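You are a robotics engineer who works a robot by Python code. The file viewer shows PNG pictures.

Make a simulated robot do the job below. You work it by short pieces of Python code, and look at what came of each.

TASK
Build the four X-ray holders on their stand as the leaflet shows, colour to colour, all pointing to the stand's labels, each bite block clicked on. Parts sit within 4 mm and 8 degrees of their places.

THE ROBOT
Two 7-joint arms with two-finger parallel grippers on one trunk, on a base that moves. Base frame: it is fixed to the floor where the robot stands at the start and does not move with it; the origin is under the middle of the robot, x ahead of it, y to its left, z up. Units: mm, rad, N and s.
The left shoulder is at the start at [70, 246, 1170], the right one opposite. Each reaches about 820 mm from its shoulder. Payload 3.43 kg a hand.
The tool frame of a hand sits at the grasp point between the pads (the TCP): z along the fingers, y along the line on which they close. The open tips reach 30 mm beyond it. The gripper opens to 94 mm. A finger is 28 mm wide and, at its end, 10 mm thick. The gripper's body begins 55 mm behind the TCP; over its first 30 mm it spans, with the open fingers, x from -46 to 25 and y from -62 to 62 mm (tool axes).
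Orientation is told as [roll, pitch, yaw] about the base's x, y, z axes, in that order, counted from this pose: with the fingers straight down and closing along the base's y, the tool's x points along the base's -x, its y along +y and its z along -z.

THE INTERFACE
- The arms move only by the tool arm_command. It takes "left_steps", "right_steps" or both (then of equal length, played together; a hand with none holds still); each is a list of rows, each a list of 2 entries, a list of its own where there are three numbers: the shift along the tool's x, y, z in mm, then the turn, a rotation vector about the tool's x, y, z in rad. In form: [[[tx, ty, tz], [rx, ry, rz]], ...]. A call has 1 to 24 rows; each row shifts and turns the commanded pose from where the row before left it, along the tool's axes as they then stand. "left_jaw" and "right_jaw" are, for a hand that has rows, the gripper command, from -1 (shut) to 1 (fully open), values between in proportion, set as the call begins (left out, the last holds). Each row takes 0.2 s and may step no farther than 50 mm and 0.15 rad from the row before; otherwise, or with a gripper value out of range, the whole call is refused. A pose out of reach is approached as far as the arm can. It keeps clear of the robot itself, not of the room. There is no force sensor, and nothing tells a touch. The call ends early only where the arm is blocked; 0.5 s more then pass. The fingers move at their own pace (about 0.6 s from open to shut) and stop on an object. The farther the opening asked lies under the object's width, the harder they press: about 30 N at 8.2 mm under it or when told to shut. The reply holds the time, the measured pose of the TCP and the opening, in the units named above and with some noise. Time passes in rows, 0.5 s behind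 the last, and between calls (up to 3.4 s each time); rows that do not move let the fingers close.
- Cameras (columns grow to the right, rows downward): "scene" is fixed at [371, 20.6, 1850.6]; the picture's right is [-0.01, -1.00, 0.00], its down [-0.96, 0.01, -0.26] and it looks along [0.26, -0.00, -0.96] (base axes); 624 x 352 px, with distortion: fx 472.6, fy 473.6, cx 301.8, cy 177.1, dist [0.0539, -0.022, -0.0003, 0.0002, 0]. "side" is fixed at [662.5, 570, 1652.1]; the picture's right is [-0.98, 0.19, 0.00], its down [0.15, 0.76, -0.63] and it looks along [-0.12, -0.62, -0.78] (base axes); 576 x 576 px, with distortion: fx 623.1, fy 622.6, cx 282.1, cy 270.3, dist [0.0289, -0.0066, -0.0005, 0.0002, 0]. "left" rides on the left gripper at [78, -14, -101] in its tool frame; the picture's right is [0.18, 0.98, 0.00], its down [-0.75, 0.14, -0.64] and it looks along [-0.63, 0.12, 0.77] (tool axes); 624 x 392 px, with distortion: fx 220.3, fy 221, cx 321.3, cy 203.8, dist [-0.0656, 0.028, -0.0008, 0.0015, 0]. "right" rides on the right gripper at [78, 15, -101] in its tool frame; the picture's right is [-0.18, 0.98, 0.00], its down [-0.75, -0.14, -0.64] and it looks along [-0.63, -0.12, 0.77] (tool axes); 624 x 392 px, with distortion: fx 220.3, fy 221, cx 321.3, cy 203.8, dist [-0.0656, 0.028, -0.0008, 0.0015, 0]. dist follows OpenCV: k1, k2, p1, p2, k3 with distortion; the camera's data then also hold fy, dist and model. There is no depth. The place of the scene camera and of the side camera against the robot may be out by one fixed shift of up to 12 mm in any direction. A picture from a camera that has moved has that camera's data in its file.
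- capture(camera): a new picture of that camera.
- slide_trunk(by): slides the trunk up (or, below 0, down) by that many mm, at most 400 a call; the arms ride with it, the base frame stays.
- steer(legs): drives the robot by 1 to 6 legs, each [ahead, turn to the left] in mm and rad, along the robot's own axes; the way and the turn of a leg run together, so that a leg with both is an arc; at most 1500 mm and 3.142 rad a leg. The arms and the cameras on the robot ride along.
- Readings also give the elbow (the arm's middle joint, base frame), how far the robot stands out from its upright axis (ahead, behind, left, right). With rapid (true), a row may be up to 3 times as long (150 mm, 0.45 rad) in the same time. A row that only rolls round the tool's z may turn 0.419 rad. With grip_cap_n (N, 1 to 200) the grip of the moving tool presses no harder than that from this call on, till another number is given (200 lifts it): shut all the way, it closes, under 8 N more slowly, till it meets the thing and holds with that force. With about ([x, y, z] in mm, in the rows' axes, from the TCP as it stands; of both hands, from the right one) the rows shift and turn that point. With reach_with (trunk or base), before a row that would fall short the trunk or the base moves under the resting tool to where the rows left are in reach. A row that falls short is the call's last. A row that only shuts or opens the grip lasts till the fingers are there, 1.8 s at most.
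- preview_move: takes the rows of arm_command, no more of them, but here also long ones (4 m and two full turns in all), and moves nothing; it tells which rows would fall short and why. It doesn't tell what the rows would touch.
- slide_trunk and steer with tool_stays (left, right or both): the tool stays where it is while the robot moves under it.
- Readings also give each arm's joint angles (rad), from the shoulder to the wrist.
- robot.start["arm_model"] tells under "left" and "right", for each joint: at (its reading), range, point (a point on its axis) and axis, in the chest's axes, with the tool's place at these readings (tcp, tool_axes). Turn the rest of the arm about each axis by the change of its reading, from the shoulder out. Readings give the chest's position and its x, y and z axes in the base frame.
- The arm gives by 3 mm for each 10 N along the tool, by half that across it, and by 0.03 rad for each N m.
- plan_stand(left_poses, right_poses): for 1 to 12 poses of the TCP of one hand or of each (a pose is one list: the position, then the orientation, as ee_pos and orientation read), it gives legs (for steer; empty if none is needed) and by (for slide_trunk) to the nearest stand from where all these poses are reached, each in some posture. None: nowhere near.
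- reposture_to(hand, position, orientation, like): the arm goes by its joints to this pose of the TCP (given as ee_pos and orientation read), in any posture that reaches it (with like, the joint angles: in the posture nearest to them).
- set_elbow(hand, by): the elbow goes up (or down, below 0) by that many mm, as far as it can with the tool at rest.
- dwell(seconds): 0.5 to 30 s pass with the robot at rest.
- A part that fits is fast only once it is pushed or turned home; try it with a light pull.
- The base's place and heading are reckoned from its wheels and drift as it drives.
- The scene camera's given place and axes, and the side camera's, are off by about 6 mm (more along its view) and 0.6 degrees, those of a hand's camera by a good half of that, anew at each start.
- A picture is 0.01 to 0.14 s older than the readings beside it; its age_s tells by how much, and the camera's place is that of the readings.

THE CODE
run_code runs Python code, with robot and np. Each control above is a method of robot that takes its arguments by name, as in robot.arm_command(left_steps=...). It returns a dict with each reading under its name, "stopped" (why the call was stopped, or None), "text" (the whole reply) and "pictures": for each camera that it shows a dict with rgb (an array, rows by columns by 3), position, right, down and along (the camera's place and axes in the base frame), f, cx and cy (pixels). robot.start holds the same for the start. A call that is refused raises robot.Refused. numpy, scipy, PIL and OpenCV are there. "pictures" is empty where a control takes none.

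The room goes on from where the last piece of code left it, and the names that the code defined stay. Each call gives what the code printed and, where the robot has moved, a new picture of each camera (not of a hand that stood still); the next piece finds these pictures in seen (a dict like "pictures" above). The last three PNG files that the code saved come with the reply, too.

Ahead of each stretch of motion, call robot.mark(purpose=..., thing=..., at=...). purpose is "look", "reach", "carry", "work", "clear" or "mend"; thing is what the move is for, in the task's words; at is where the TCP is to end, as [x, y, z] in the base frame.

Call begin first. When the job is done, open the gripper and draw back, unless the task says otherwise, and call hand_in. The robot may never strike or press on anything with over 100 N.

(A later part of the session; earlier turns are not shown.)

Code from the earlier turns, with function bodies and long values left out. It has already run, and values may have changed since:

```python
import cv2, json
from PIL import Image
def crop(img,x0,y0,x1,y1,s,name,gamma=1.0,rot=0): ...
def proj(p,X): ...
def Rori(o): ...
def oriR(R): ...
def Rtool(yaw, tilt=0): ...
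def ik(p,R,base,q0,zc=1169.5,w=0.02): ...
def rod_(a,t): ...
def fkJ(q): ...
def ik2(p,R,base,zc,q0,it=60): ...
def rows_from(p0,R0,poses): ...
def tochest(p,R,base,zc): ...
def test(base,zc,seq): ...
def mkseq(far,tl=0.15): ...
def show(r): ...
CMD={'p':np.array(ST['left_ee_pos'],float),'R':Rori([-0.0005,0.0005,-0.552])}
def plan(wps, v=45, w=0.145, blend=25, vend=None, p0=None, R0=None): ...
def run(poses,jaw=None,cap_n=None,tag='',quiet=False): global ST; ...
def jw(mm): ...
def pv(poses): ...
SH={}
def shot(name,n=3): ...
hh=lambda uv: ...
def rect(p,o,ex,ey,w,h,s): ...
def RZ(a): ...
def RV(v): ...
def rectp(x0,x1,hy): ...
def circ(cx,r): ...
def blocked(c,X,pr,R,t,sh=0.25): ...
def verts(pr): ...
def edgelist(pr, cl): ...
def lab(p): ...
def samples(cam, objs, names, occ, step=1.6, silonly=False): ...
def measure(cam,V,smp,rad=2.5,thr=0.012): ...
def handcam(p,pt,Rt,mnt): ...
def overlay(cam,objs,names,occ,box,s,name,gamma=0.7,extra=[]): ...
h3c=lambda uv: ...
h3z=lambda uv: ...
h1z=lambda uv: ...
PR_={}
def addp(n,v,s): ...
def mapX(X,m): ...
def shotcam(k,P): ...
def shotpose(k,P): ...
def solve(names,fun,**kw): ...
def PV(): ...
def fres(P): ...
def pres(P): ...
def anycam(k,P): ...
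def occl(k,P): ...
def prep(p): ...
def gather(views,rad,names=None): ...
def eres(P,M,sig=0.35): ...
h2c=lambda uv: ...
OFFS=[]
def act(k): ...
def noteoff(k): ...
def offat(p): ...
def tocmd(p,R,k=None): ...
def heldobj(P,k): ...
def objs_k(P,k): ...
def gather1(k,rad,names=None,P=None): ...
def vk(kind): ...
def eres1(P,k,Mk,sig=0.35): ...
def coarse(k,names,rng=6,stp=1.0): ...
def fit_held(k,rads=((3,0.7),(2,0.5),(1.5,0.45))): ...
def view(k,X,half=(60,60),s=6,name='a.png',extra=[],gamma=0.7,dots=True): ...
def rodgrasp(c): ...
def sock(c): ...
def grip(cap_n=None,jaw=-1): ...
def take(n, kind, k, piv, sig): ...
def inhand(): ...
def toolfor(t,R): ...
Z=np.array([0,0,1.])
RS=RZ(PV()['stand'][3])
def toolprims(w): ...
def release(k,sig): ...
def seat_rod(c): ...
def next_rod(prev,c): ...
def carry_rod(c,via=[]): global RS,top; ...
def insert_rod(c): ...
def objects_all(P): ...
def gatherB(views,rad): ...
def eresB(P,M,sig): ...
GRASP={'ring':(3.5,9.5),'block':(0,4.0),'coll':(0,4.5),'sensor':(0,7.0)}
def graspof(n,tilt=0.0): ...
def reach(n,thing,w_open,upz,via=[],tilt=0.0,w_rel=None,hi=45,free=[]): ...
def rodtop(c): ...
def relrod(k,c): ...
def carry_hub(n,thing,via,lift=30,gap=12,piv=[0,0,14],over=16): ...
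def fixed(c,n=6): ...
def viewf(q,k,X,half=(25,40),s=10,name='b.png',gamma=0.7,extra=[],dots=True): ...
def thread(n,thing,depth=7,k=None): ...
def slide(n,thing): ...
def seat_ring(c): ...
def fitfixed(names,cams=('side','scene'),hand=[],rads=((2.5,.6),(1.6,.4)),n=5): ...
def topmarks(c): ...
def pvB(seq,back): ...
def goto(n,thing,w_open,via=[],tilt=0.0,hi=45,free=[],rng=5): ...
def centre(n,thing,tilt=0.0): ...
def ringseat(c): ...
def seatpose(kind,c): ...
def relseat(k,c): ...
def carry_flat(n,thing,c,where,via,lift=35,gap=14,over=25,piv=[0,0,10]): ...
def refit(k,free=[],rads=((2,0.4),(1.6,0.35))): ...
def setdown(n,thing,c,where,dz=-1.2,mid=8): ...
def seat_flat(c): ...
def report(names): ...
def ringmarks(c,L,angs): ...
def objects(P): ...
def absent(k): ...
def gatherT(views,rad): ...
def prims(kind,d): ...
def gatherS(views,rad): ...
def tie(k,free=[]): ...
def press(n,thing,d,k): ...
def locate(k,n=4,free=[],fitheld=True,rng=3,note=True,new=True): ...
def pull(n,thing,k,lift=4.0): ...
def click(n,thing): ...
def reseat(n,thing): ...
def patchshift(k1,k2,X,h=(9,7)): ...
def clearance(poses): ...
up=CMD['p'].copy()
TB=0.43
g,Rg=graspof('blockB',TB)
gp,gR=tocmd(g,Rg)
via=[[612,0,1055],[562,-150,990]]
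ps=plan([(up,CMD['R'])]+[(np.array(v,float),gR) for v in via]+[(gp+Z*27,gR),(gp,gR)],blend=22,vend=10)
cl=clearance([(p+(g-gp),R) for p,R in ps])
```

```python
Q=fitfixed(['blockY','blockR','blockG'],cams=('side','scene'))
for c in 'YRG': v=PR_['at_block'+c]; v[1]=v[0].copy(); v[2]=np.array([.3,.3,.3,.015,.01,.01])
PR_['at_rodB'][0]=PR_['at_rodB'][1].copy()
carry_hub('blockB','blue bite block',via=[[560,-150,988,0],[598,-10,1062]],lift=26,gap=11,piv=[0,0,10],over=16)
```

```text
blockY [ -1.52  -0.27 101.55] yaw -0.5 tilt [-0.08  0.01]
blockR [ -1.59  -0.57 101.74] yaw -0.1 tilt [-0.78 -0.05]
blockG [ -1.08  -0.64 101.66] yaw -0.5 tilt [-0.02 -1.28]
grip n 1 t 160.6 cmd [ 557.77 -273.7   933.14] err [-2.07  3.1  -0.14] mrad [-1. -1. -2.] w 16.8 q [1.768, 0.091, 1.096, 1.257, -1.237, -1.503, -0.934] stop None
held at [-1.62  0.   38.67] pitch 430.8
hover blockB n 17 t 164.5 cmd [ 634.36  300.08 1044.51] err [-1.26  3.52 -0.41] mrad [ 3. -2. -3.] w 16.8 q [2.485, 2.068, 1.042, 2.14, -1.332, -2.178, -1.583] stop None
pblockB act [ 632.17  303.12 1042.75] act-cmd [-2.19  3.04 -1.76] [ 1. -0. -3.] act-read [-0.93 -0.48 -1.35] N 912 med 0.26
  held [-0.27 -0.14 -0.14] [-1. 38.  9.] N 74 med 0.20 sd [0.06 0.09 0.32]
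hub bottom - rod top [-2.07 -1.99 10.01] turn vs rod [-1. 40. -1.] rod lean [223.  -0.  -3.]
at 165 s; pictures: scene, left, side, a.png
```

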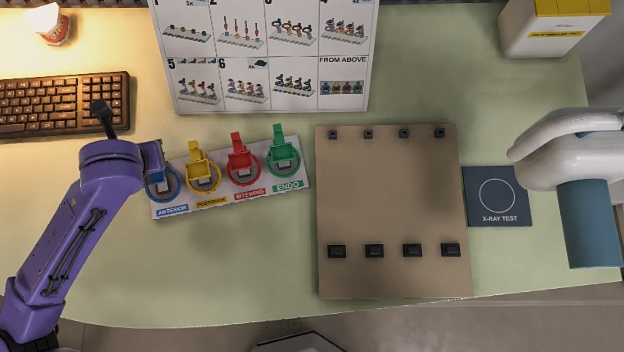

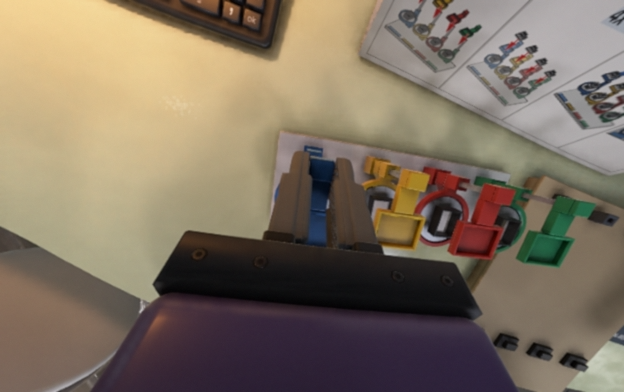

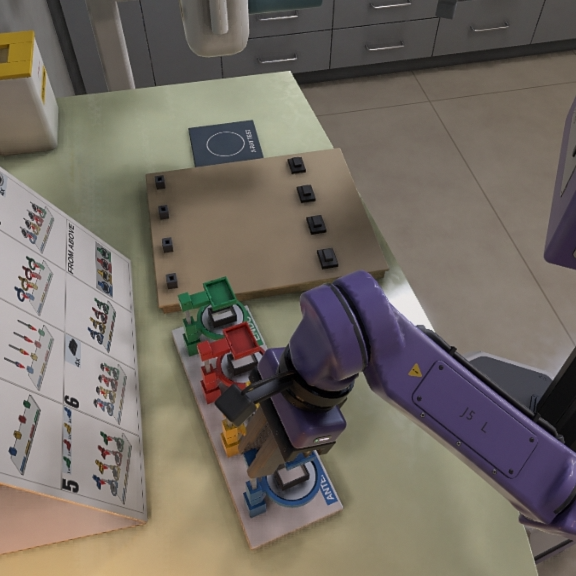

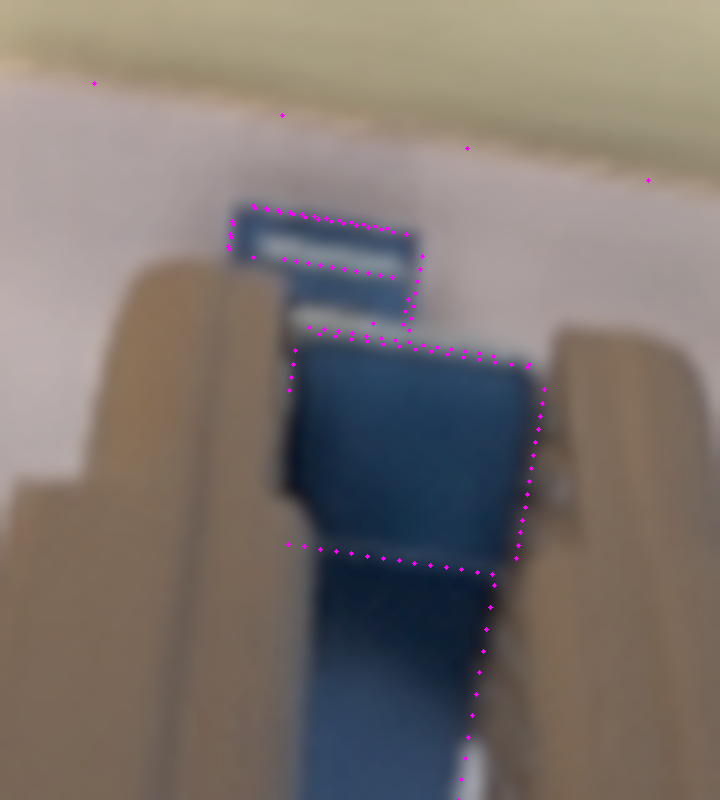

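```python
PR_['in_blockB'][2][4]=0.002; PR_['in_blockB'][0][:]=0; PR_['in_blockB'][0][1]=-0.3
fit_held('pblockB',((1.2,.5),(1.0,.5))); relrod('pblockB','B')
view('pblockB',rodtop('Y')[0]+[0,-20,0],(170,80),4.5,'a.png')
q=fixed('side'); a=viewf(q,'pblockB',rodtop('B')[0],(35,45),9,None); b=viewf(q,'pblockB',rodtop('B')[0],(35,45),9,None,dots=False)
Image.fromarray(np.hstack([a,b])).save('b.png')
view('pblockB',rodtop('B')[0],(30,40),10,'c.png');
```

```text
held [ 0.03 -0.07  0.58] [-1.  1.  8.] N 58 med 0.22 sd [0.08 0.1  0.34]
hub bottom - rod top [-1.4  -1.93 10.72] turn vs rod [-1.  2. -2.] rod lean [223.  -0.  -3.]
at 165 s; pictures: a.png, b.png, c.png
```

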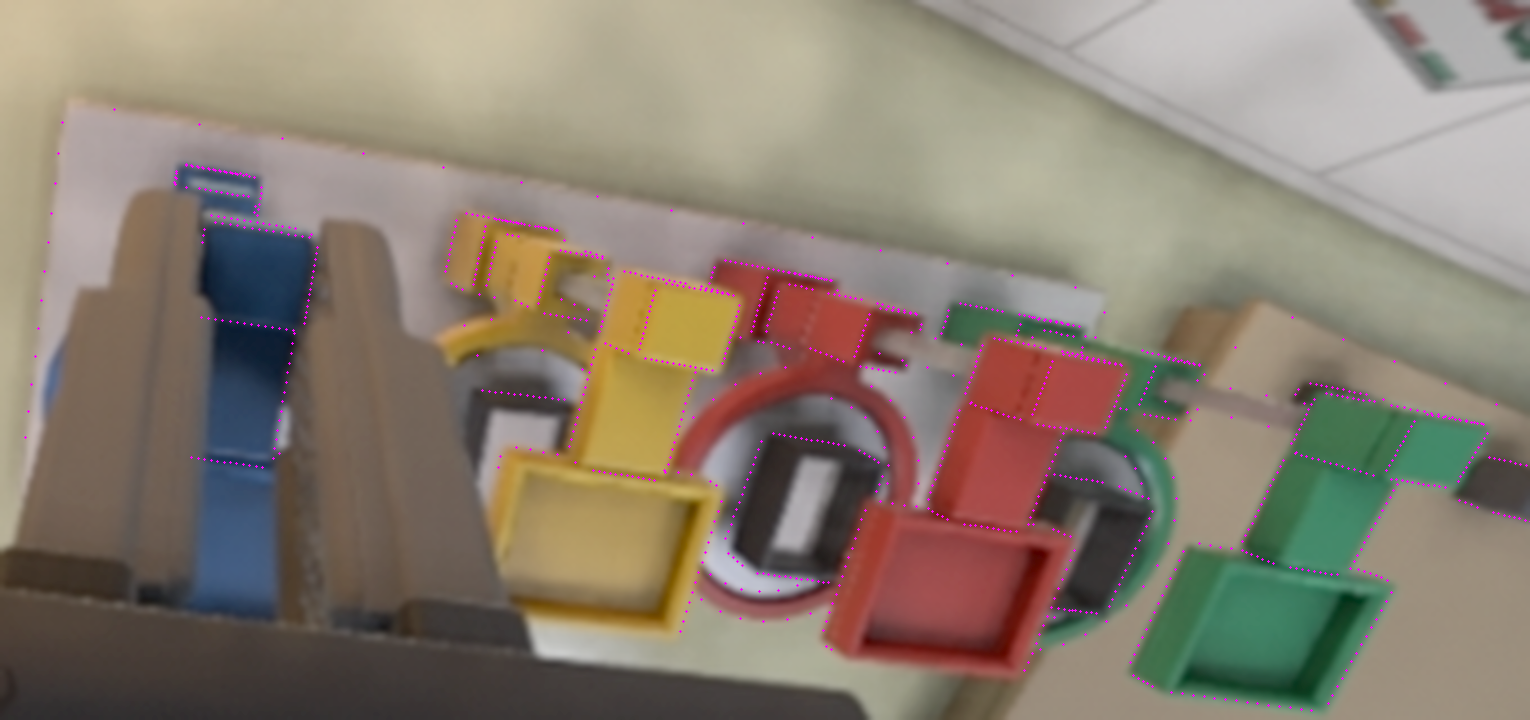

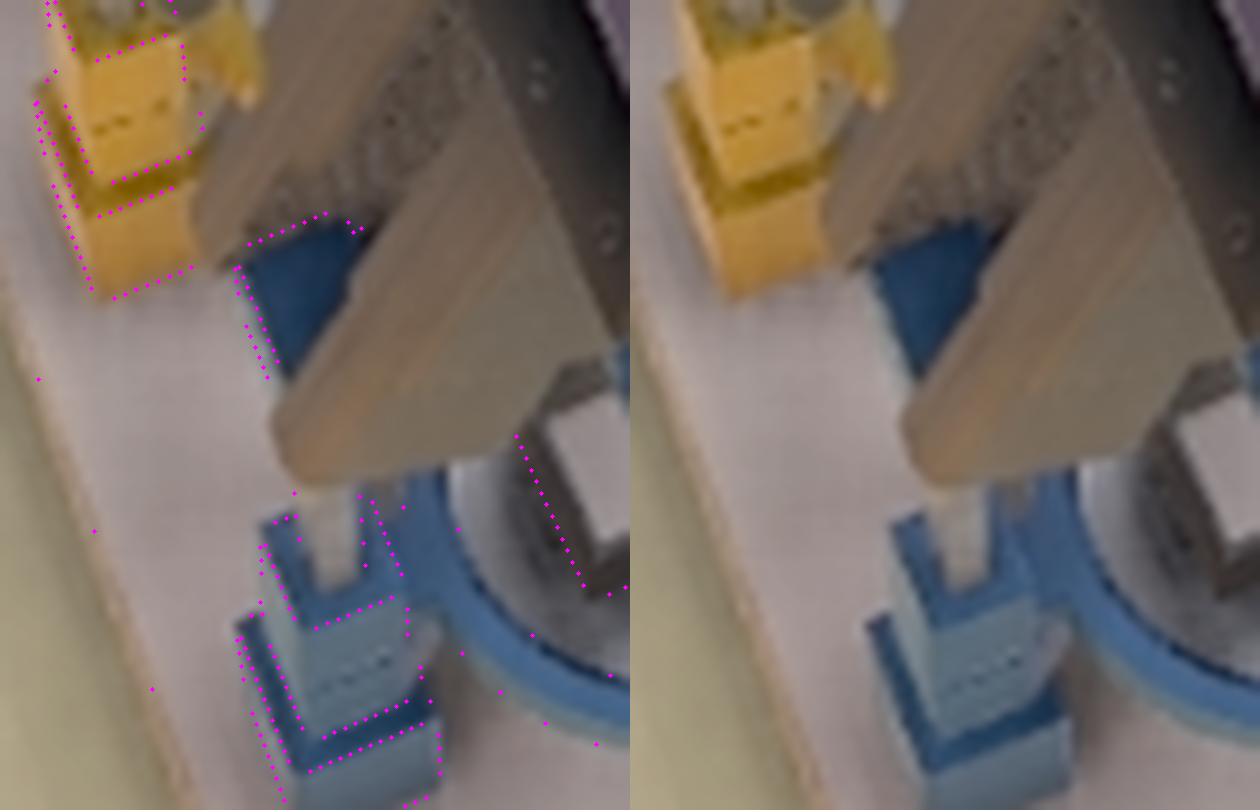

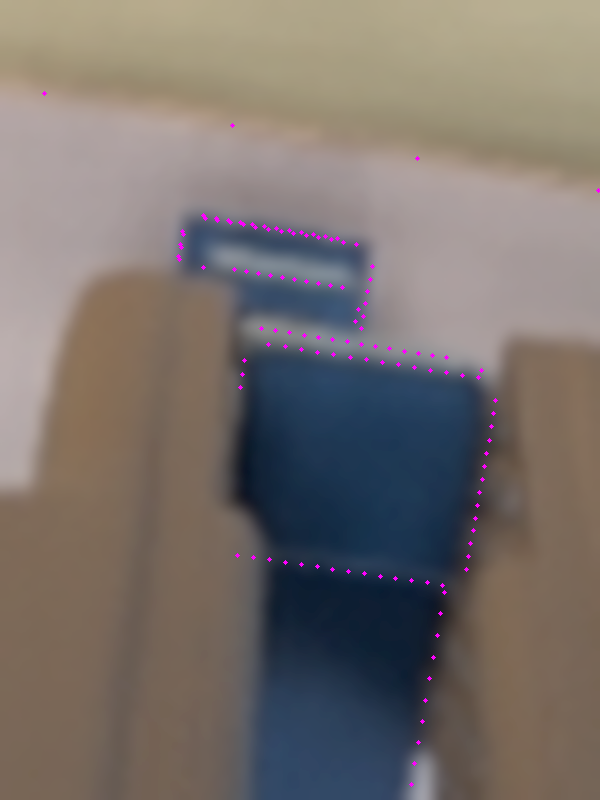

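```python
PR_['in_blockB'][0][1]=0.1
e=thread('blockB','blue bite block',depth=6)
view('tblockB',rodtop('Y')[0]+[0,20,0],(120,70),5);
```

```text
thread blockB n 4 t 165.9 cmd [ 635.36  302.12 1027.8 ] err [-2.06  3.58 -0.4 ] mrad [ 0. -0.  5.] w 16.8 q [2.485, 2.101, 1.014, 2.14, -1.389, -2.135, -1.625] stop None
tblockB act [ 633.07  306.43 1027.31] act-cmd [-2.29  4.31 -0.49] [-2.  1.  4.] act-read [-0.23  0.73 -0.09] N 924 med 0.31
  held [ 0.25 -0.19 -0.39] [-1. -3. 13.] N 73 med 0.39 sd [0.07 0.09 0.34]
hub bottom - rod top [ 0.1   0.81 -5.71] turn vs rod [ 0. -1.  3.] rod lean [224.  -2.  -1.]
at 166 s; pictures: scene, left, side, a.png
```

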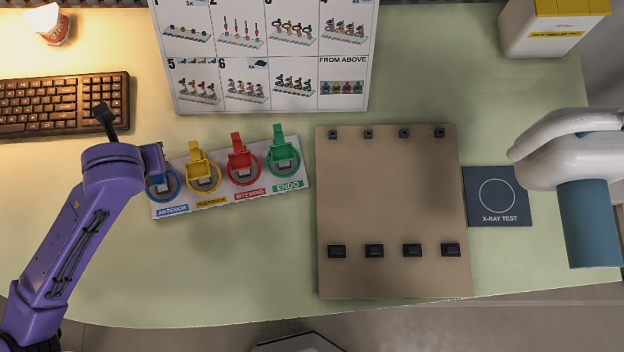

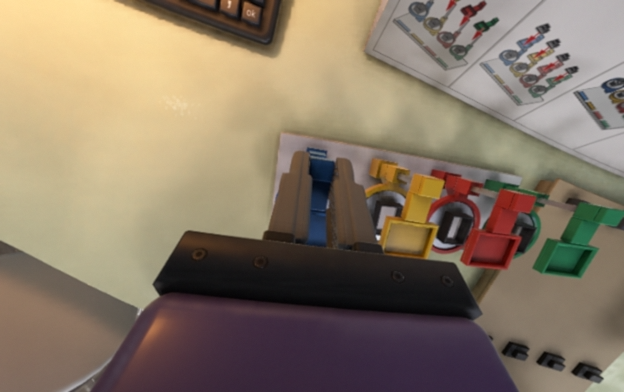

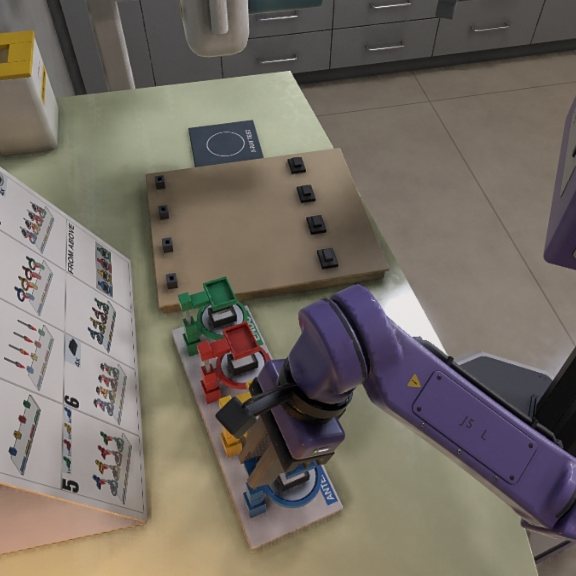

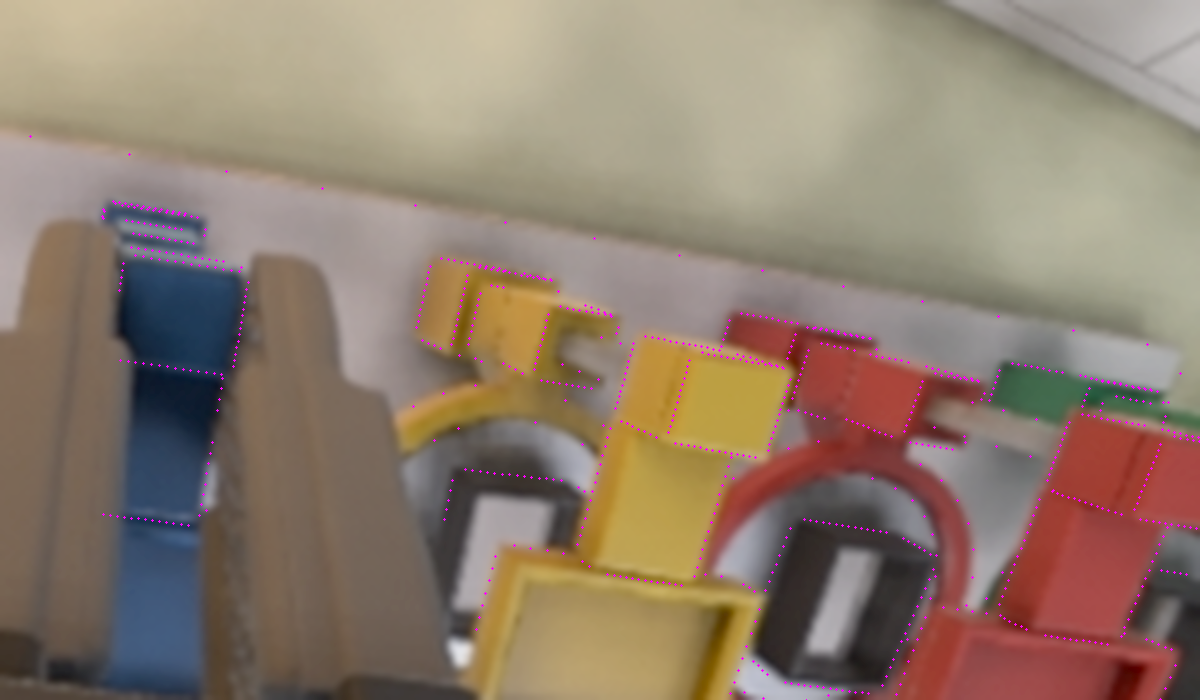

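```python
n='blockB'; p0=CMD['p'].copy(); d=14.3
robot.mark(purpose='work',thing='click the blue bite block on',at=(p0-Z*d).tolist())
run([(p0+RS@[x,y,-z],CMD['R']) for x,y,z in [(0,-.3,3.6),(.1,-.4,7.2),(.8,-.4,10.8),(1.5,-.4,d)]],tag='press')
PR_['in_'+n][2][[0,2,4]]=[.5,1.0,.003]
locate('cB',free=['at_rodB'],note=False); e=relrod('cB','B')
if e[2]<-11:
    Qa=fixed('side',4); p,R=act('cB'); tgt=p0+RS@[0,-.4,0]; tgt[2]=p[2]+4.2+0.9
    robot.mark(purpose='work',thing='light pull on the blue bite block',at=tgt.tolist())
    p1=CMD['p'].copy(); run([(p1+(tgt-p1)*s,CMD['R']) for s in(.45,.8,1)],tag='pull')
    locate('ublockB',note=False); print('rose',act('ublockB')[0]-p); Qb=fixed('side',4)
    u=proj(Qa,sock('B')+Z*45)[0].astype(int)
    im=np.hstack([q['rgb'][u[1]-30:u[1]+25,u[0]-20:u[0]+75] for q in(Qa,Qb)]); crop(im,0,0,190,55,8,'a.png',.7)
    def fshift(A,B,u,h=(8,6)):
        yy,xx=np.mgrid[u[1]-h[1]:u[1]+h[1]+1,u[0]-h[0]:u[0]+h[0]+1].astype(np.float32); a=A.astype(np.float32)[yy.astype(int),xx.astype(int)]; B=B.astype(np.float32); best=(1e9,)
        for dx in np.arange(-2,2.01,.125):
            for dy in np.arange(-3,3.01,.125):
                b=cv2.remap(B,xx+np.float32(dx),yy+np.float32(dy),cv2.INTER_CUBIC); e=((a-b)**2).mean()
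                if e<best[0]: best=(e,dx,dy)
        return best[1:]
    for X in [ringseat('B')[0]+RS@[0,31,2],ringseat('B')[0]+RS@[-28,16,2],sock('B')+RS@[0,8,55]]:
        print(fshift(Qa['rgb'],Qb['rgb'],proj(Qa,X)[0].round().astype(int)),'expected',proj(Qa,X+Z*(act('ublockB')[0]-p)[2])[0]-proj(Qa,X)[0])
```

```text
press n 4 t 167.2 cmd [ 636.91  302.05 1013.5 ] err [-4.61  2.75  8.6 ] mrad [  1. -15.   2.] w 16.8 q [2.484, 2.117, 0.991, 2.145, -1.44, -2.094, -1.648] stop None
cB act [ 632.43  304.67 1020.82] act-cmd [-4.48  2.62  7.33] [  1. -13.   4.] act-read [ 0.13 -0.13 -1.28] N 923 med 0.29
  held [ 0.18 -0.22 -1.2 ] [-0. -5. 13.] N 68 med 0.32 sd [0.08 0.1  0.5 ]
hub bottom - rod top [ -0.2   -0.72 -12.8 ] turn vs rod [  0. -16.   2.] rod lean [225.  -1.  -3.]
pull n 3 t 168.2 cmd [ 635.44  301.73 1025.92] err [-2.24  3.37  0.08] mrad [-4. -4. -0.] w 16.8 q [2.477, 2.105, 1.012, 2.142, -1.401, -2.114, -1.635] stop None
ublockB act [ 633.49  305.72 1024.06] act-cmd [-1.96  3.99 -1.87] [-5. -1.  2.] act-read [ 0.29  0.62 -1.94] N 922 med 0.30
  held [ 0.21 -0.24 -1.12] [-0. -5. 12.] N 68 med 0.31 sd [0.08 0.1  0.5 ]
rose [1.06 1.05 3.23]
(np.float64(-0.25), np.float64(-0.5)) expected [ 0.06 -1.02]
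(np.float64(0.0), np.float64(0.0)) expected [ 0.11 -1.07]
(np.float64(-0.25), np.float64(-0.375)) expected [-0.11 -1.04]
at 168 s; pictures: scene, left, side, a.png
```

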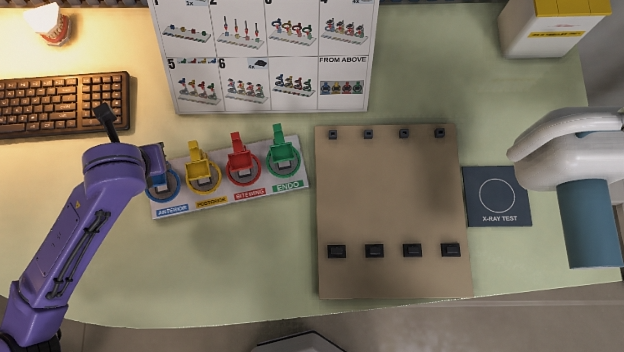

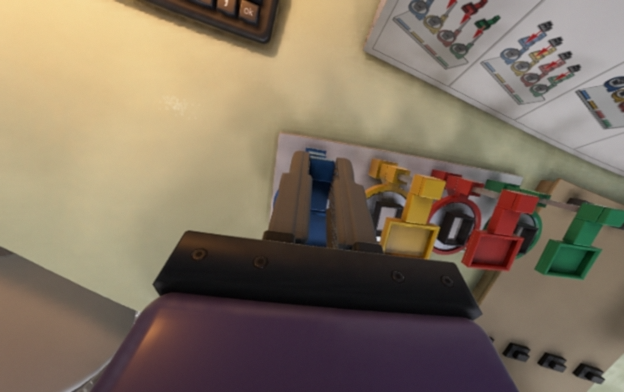

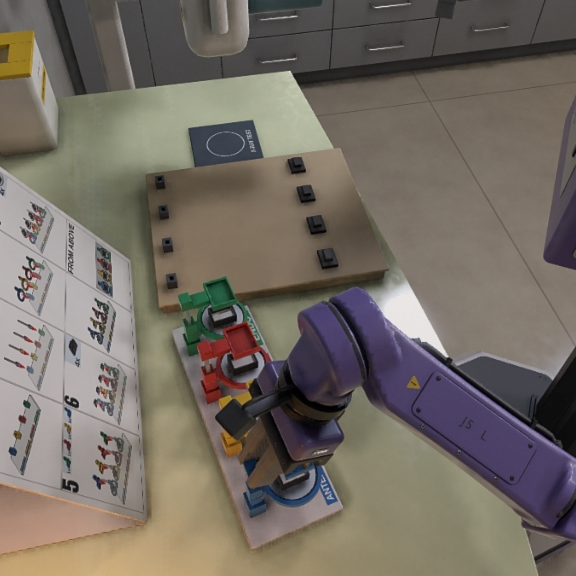

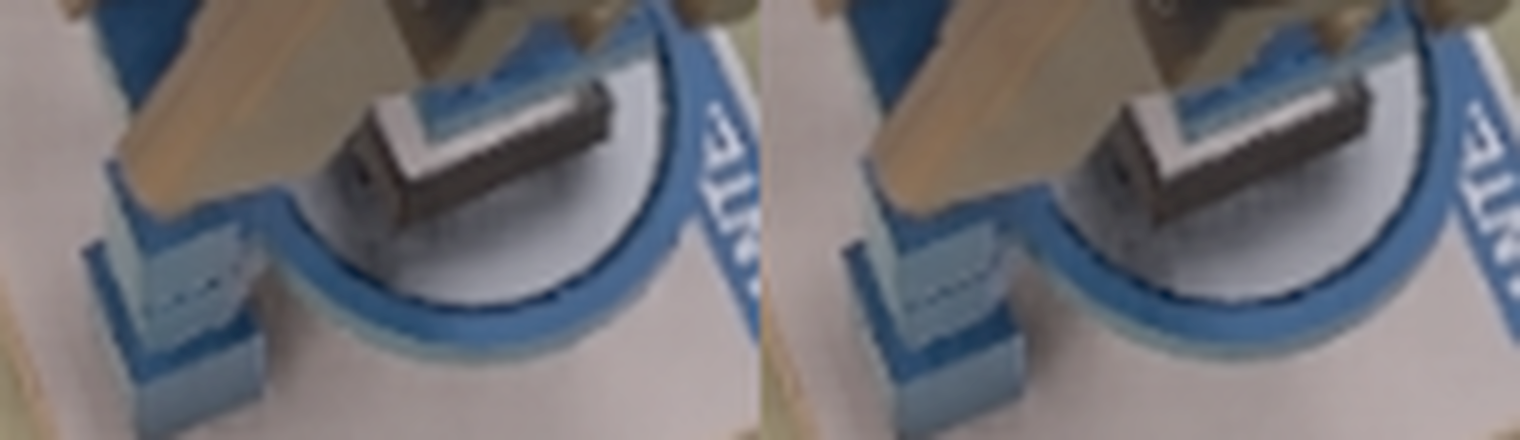

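```python
robot.mark(purpose='work',thing='light pull on the blue bite block',at=(CMD['p']+Z*3).tolist())
run([(CMD['p']+Z*3,CMD['R'])],tag='pull')
pu=act('ublockB')[0].copy(); locate('ublockB',note=False); dp=act('ublockB')[0]-pu; print('rose',dp); Qc=fixed('side',4)
for X in [ringseat('B')[0]+RS@[0,31,2],sock('B')+RS@[0,8,55],rodtop('B')[0]+RS@[5,15,0]]:
    print(fshift(Qb['rgb'],Qc['rgb'],proj(Qa,X)[0].round().astype(int)),'expected',proj(Qa,X+dp*[.5,.5,1])[0]-proj(Qa,X)[0])
im=np.hstack([q['rgb'][u[1]-30:u[1]+25,u[0]-20:u[0]+75] for q in(Qa,Qc)]); crop(im,0,0,190,55,8,'a.png',.7)
```

```text
pull n 1 t 168.7 cmd [ 635.44  301.73 1028.92] err [-1.44  3.57 -0.72] mrad [-1. -2.  3.] w 16.8 q [2.475, 2.093, 1.019, 2.136, -1.388, -2.124, -1.627] stop None
ublockB act [ 633.71  305.43 1027.84] act-cmd [-1.74  3.71 -1.08] [-3.  1.  3.] act-read [-0.29  0.13 -0.36] N 935 med 0.28
  held [ 0.19 -0.22 -1.3 ] [-0. -5. 13.] N 68 med 0.29 sd [0.08 0.1  0.5 ]
rose [ 0.22 -0.29  3.79]
(np.float64(0.625), np.float64(-1.625)) expected [-0.05 -1.3 ]
(np.float64(-0.125), np.float64(-1.125)) expected [-0.24 -1.32]
(np.float64(-0.125), np.float64(-1.5)) expected [-0.27 -1.48]
at 169 s; pictures: scene, left, side, a.png
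```

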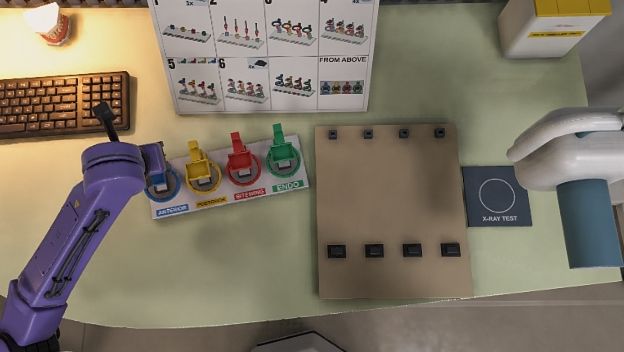

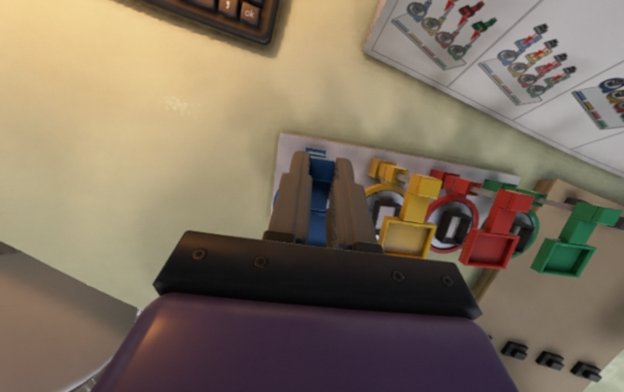

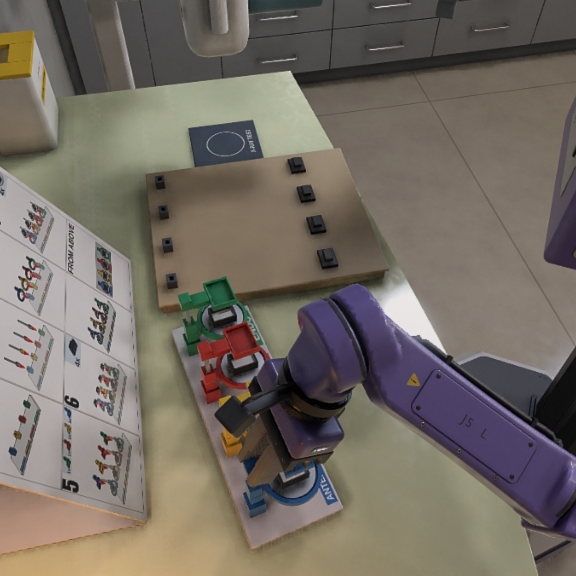

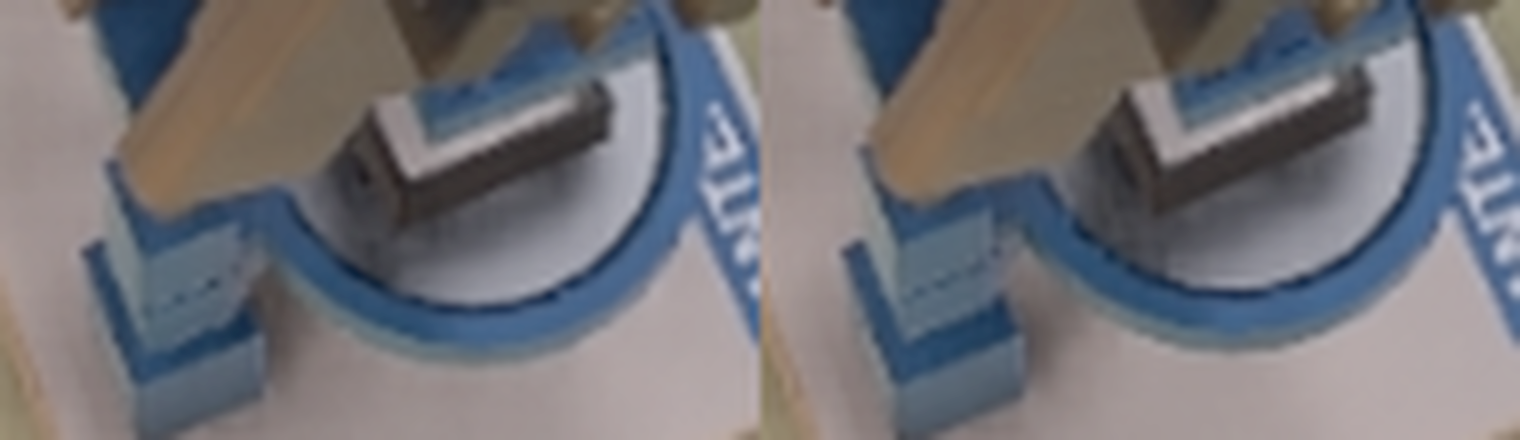

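```python
reseat('blockB','blue bite block')
OFFS[:]=[o for o in OFFS if 'blockB' not in o[3]]
GRASP['sensor']=(0,7.0)
reach('sensor1','sensor',38,1062,via=[[540,120,1050]],w_rel=32,hi=50)
Q=fitfixed(['blockB'],cams=('side','scene'))
view('gsensor1',objects(PV())['sensor1'][2]+[0,-35,8],(110,45),6,'a.png',gamma=0.5)
def blkmarks(c,L):
    _,R,t=objects(PV())['block'+c]; return [t+R@[-46.75+a*x,b*y,z] for x,y,z in L for a in(-1,1) for b in(-1,1)]
L=[(13.5,18.5,8.4),(13.5,18.5,3),(16.45,21.5,8.4)]
Image.fromarray(np.hstack([view('pblockB',objects(PV())['block'+c][2]+RS@[-46.7,0,5],(38,32),10,None,dots=False,extra=blkmarks(c,L)) for c in 'YG'])).save('b.png')
```

```text
reseat n 2 t 169.4 cmd [ 635.44  301.73 1020.61] err [-2.24  2.67  0.99] mrad [-1. -4.  4.] w 16.8 q [2.496, 2.117, 0.99, 2.145, -1.421, -2.119, -1.637] stop None
reach sensor1 n 14 t 173.4 cmd [478.53 -49.99 933.76] err [-1.63  3.49  0.24] mrad [1. 1. 4.] w 37.9 q [1.976, 0.869, 0.997, 2.108, -1.056, -1.447, -1.004] stop None
gsensor1 act [478.32 -46.51 932.33] act-cmd [-0.22  3.48 -1.43] [-1.  3.  5.] act-read [ 1.42 -0.01 -1.67] N 395 med 0.25
grasp point in tool [-1.17 -0.77 -1.42] rot [2.87 3.55 1.21]
blockB [ -1.55   0.47 101.56] yaw 0.1 tilt [0.66 0.05]
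at 173 s; pictures: scene, left, side, a.png, b.png
```

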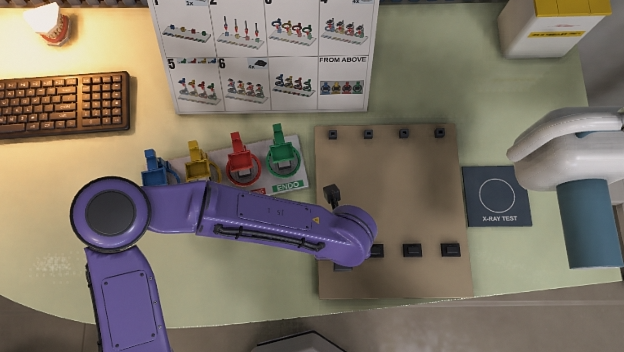

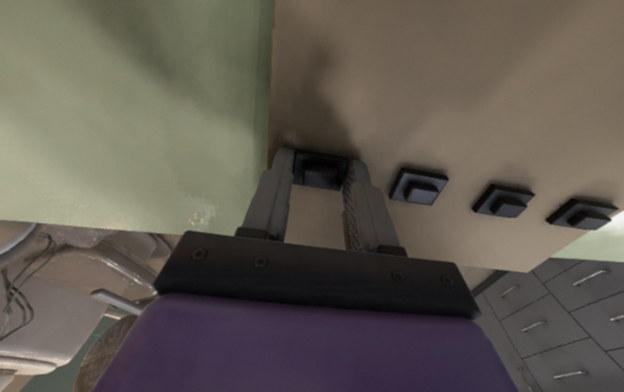

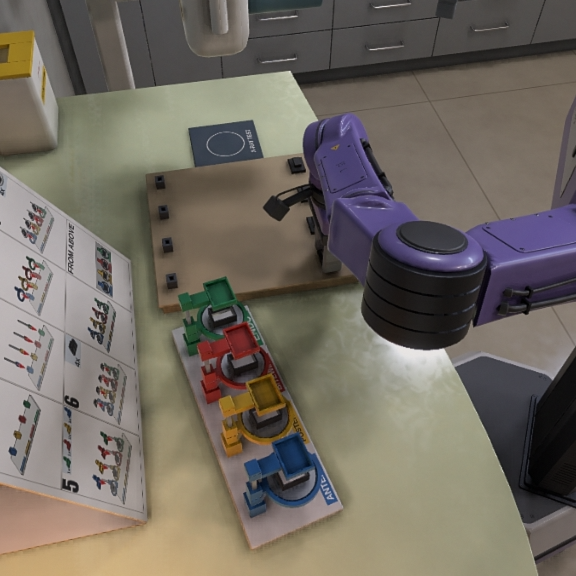

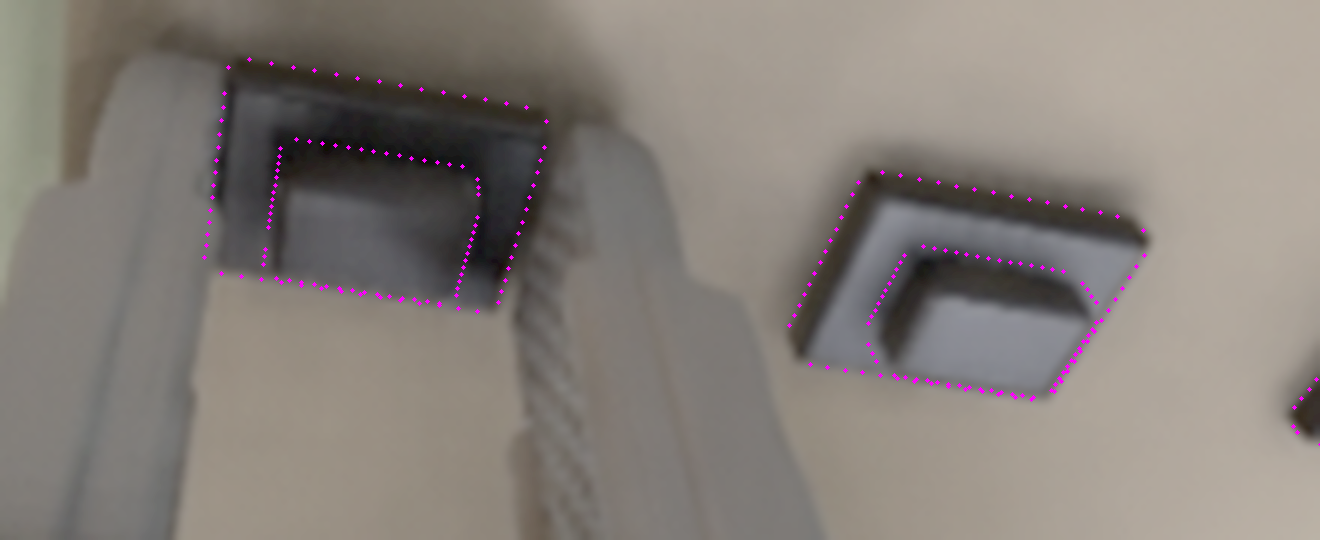

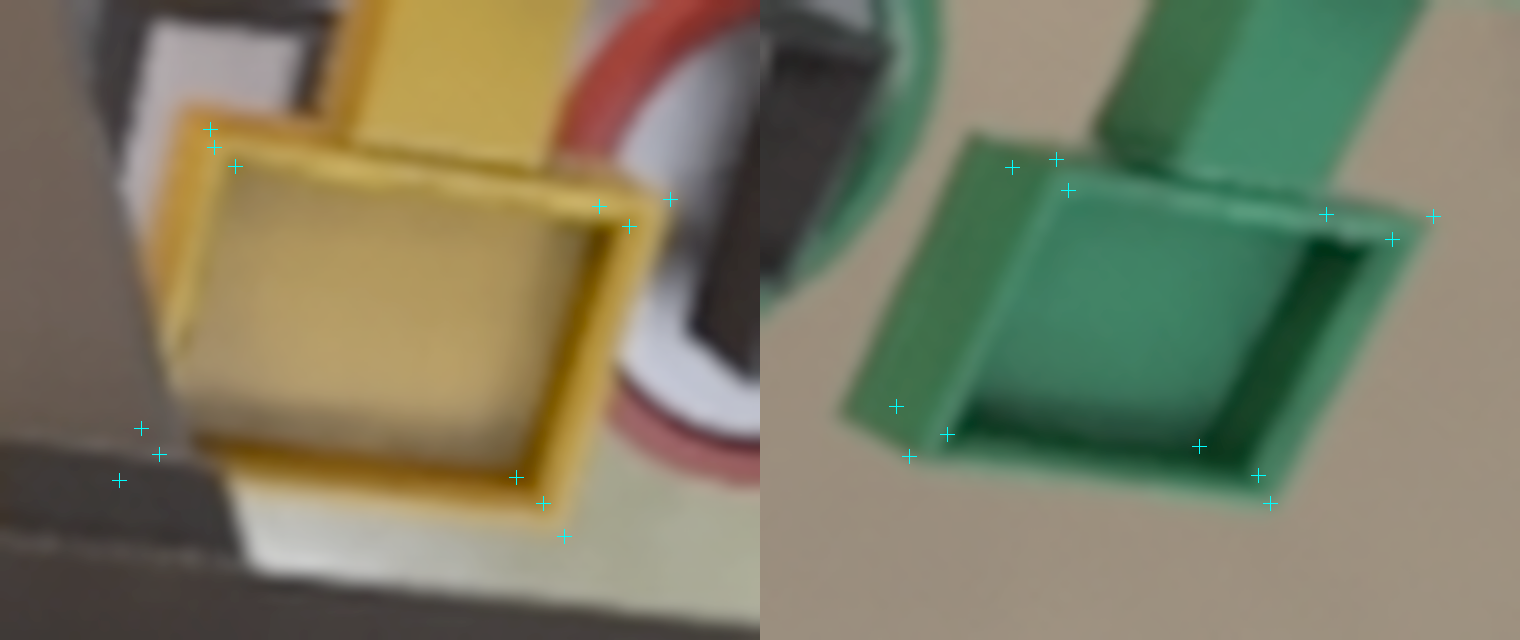

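```python
FLOOR=3.0
centre('sensor1','sensor')
v=PR_['at_blockB']; v[1]=v[0].copy()
for c in 'BYRG': PR_['at_block'+c][2]=np.array([.5,.5,.2,.02,.006,.006])
def carry_sensor(n,c,via,lift):
    carry_flat(n,'sensor',c,'bite block',via,lift=lift,gap=10,over=24,piv=[0,0,9])
carry_sensor('sensor1','B',via=[[525,100,1052]],lift=50)
```

```text
centre n 1 t 173.8 cmd [477.36 -49.24 935.18] err [-0.86  2.24 -1.08] mrad [-2.  4.  5.] w 37.9 q [1.979, 0.873, 0.995, 2.115, -1.058, -1.447, -1.0] stop None
gsensor1 act [477.4  -45.33 933.04] act-cmd [ 0.05  3.92 -2.15] [-4.  5.  6.] act-read [ 0.9   1.67 -1.06] N 400 med 0.27
grasp point in tool [-0.34  0.93 -0.72] rot [ 3.36  2.63 10.49]
grip n 1 t 174.4 cmd [477.36 -49.24 935.18] err [-0.86  2.34 -1.08] mrad [-2.  4.  5.] w 35.3 q [1.979, 0.873, 0.995, 2.115, -1.058, -1.447, -1.0] stop None
held at [-0.26  0.   36.28] pitch 1.2
hover sensor1 n 13 t 177.5 cmd [ 603.4   293.15 1034.8 ] err [-2.7   3.05  0.5 ] mrad [ 2. -0.  2.] w 35.3 q [2.424, 1.908, 1.056, 1.946, -0.689, -2.553, -1.269] stop None
psensor1 act [ 601.98  297.81 1034.54] act-cmd [-1.42  4.66 -0.27] [ 1.  2. -1.] act-read [ 1.28  1.61 -0.76] N 1332 med 0.27
  held [-0.03  0.08  0.18] [ 1. -4.  3.] N 81 med 0.29 sd [0.18 0.09 0.25]
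part - seat [-0.04  0.07 11.19] turn [-10.   9.   5.]
at 177 s; pictures: scene, left, side, a.png
```

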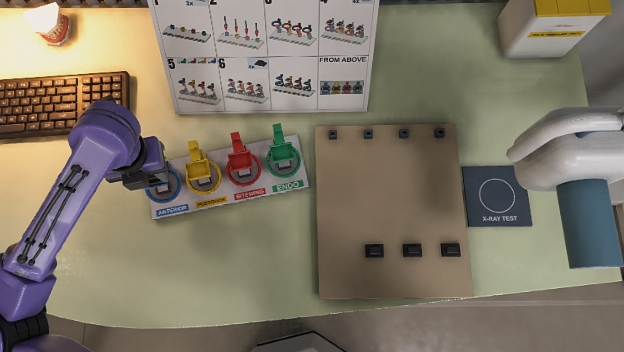

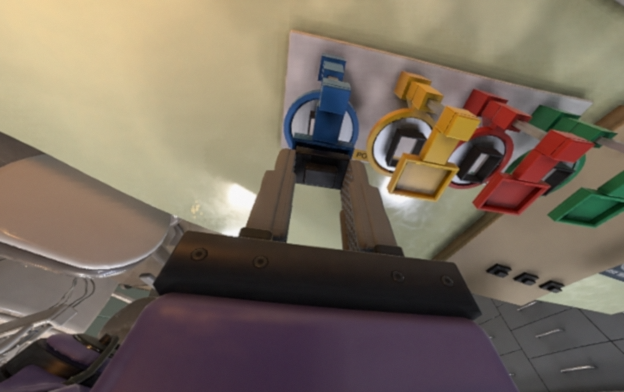

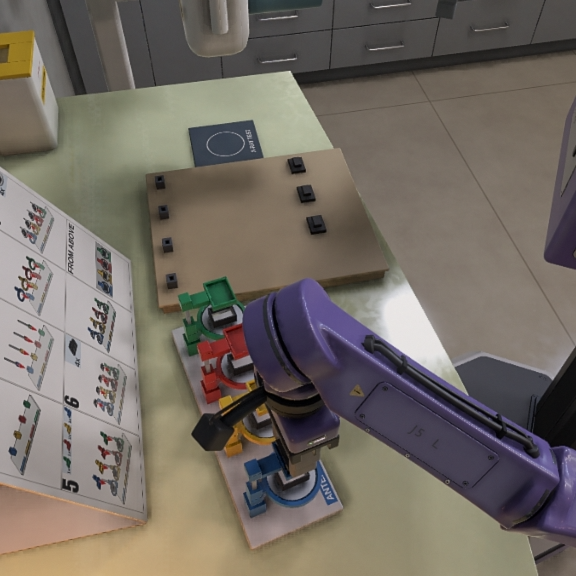

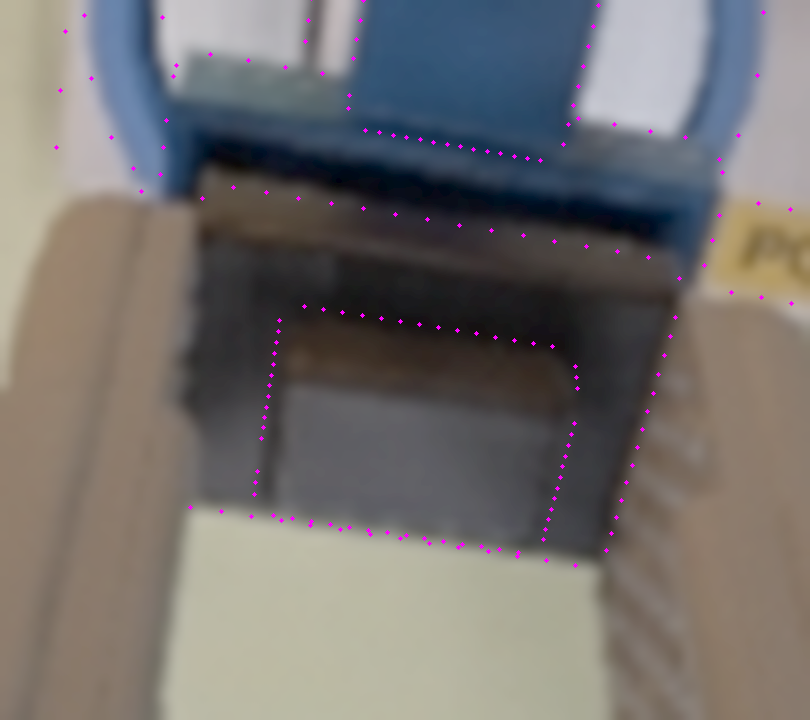

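```python
X=heldobj(PV(),'psensor1')[2]
a=view('psensor1',X+Z*5,(40,36),9,None,gamma=0.45,dots=False)
P=PV(); c=shotcam('psensor1',P); u=proj(c,X+Z*5)[0].round().astype(int)
b=cv2.resize(SH['gsensor1']['rgb'][u[1]-36:u[1]+36,u[0]-40:u[0]+40],None,fx=9,fy=9,interpolation=cv2.INTER_LANCZOS4); b=(255*(b/255.)**.4).astype(np.uint8)
Image.fromarray(np.hstack([a,b])).save('a.png')
Q={k:fixed(k) for k in('side','scene')}
Image.fromarray(np.hstack([viewf(Q[k],'psensor1',X,(35,35),10,None,gamma=0.5) for k in Q])).save('b.png')
```

```text
at 177 s; pictures: a.png, b.png
```

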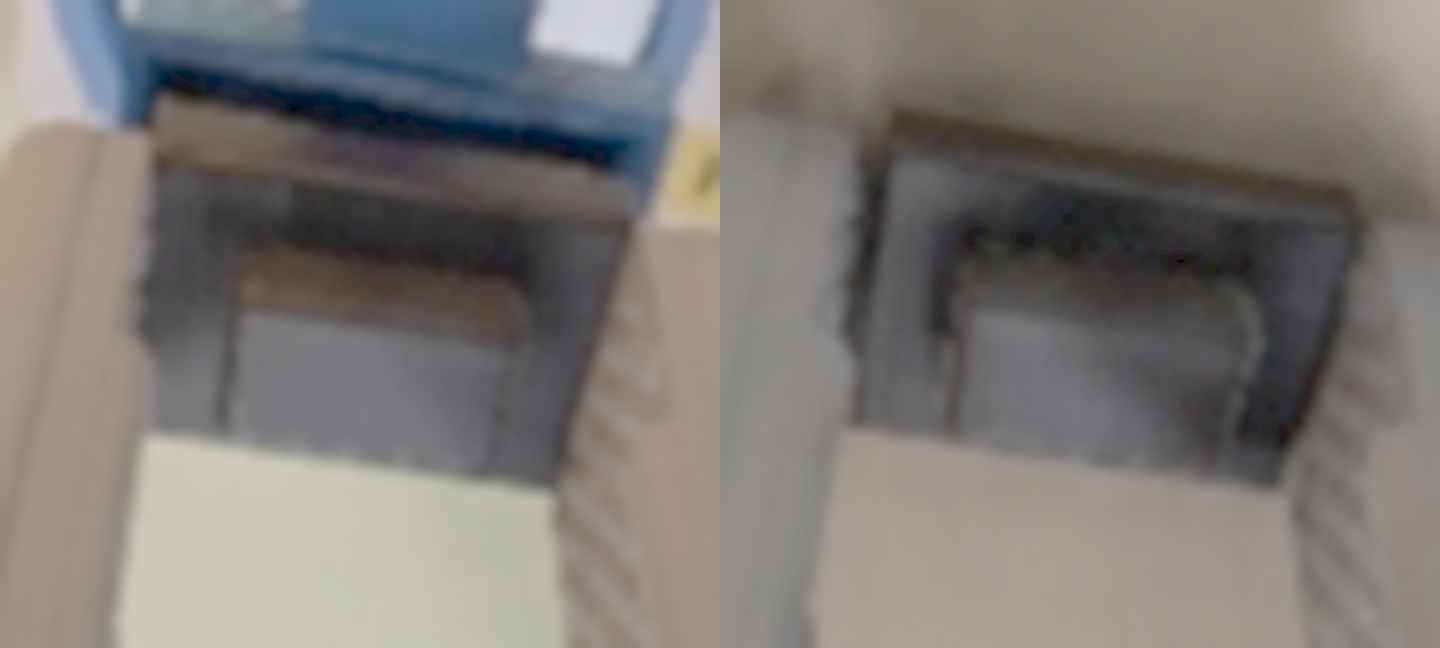

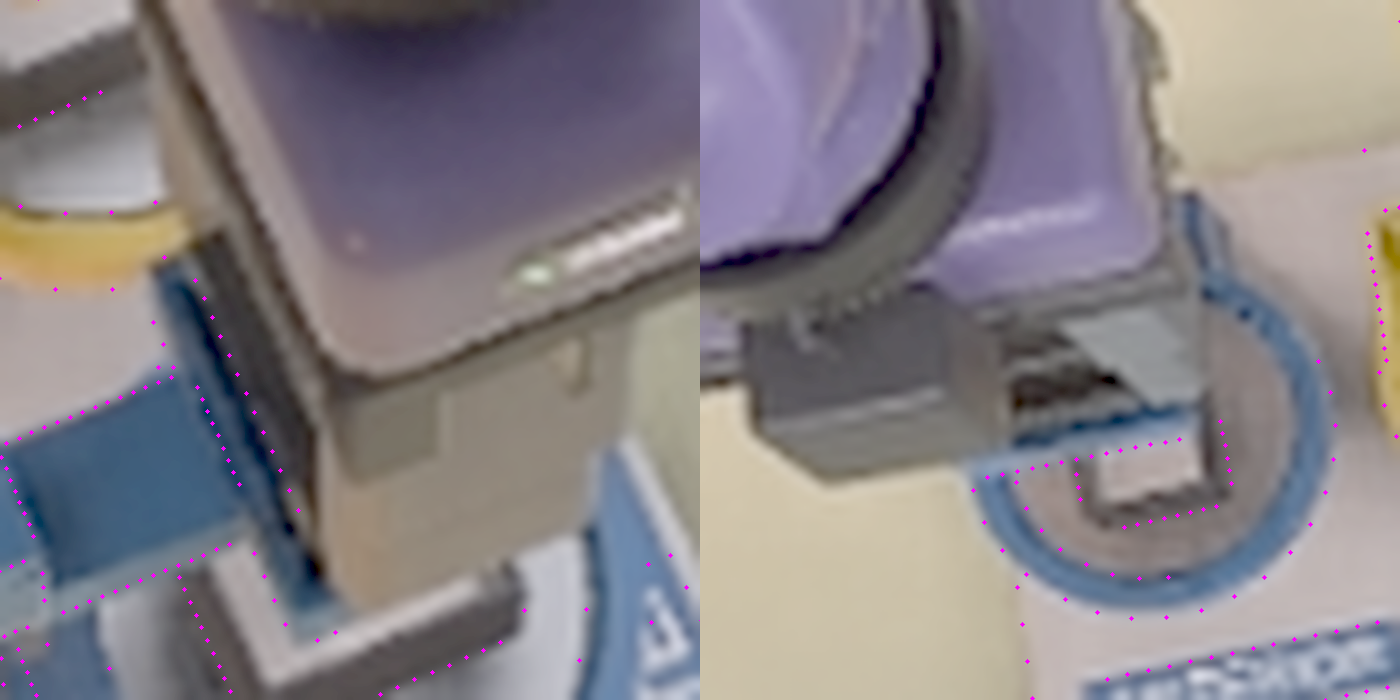

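```python
e=setdown('sensor1','sensor','B','bite block',dz=0.8,mid=7)
view('ssensor1',heldobj(PV(),'ssensor1')[2]+Z*5,(45,40),9,gamma=0.5,dots=False);
```

```text
set sensor1 n 4 t 178.3 cmd [ 603.29  292.93 1024.41] err [-3.69  2.37  3.79] mrad [-1. -4.  2.] w 35.3 q [2.442, 1.927, 1.023, 1.96, -0.744, -2.524, -1.293] stop None
ssensor1 act [ 601.63  296.85 1026.03] act-cmd [-1.66  3.93  1.62] [-3. -1.  3.] act-read [ 2.03  1.55 -2.17] N 1349 med 0.28
  held [-1.34  0.13  0.47] [-0. -1. -0.] N 69 med 0.17 sd [0.19 0.1  0.25]
part - seat [-1.45 -0.55  3.16] turn [-8.  6.  6.]
at 178 s; pictures: scene, left, side, a.png
```

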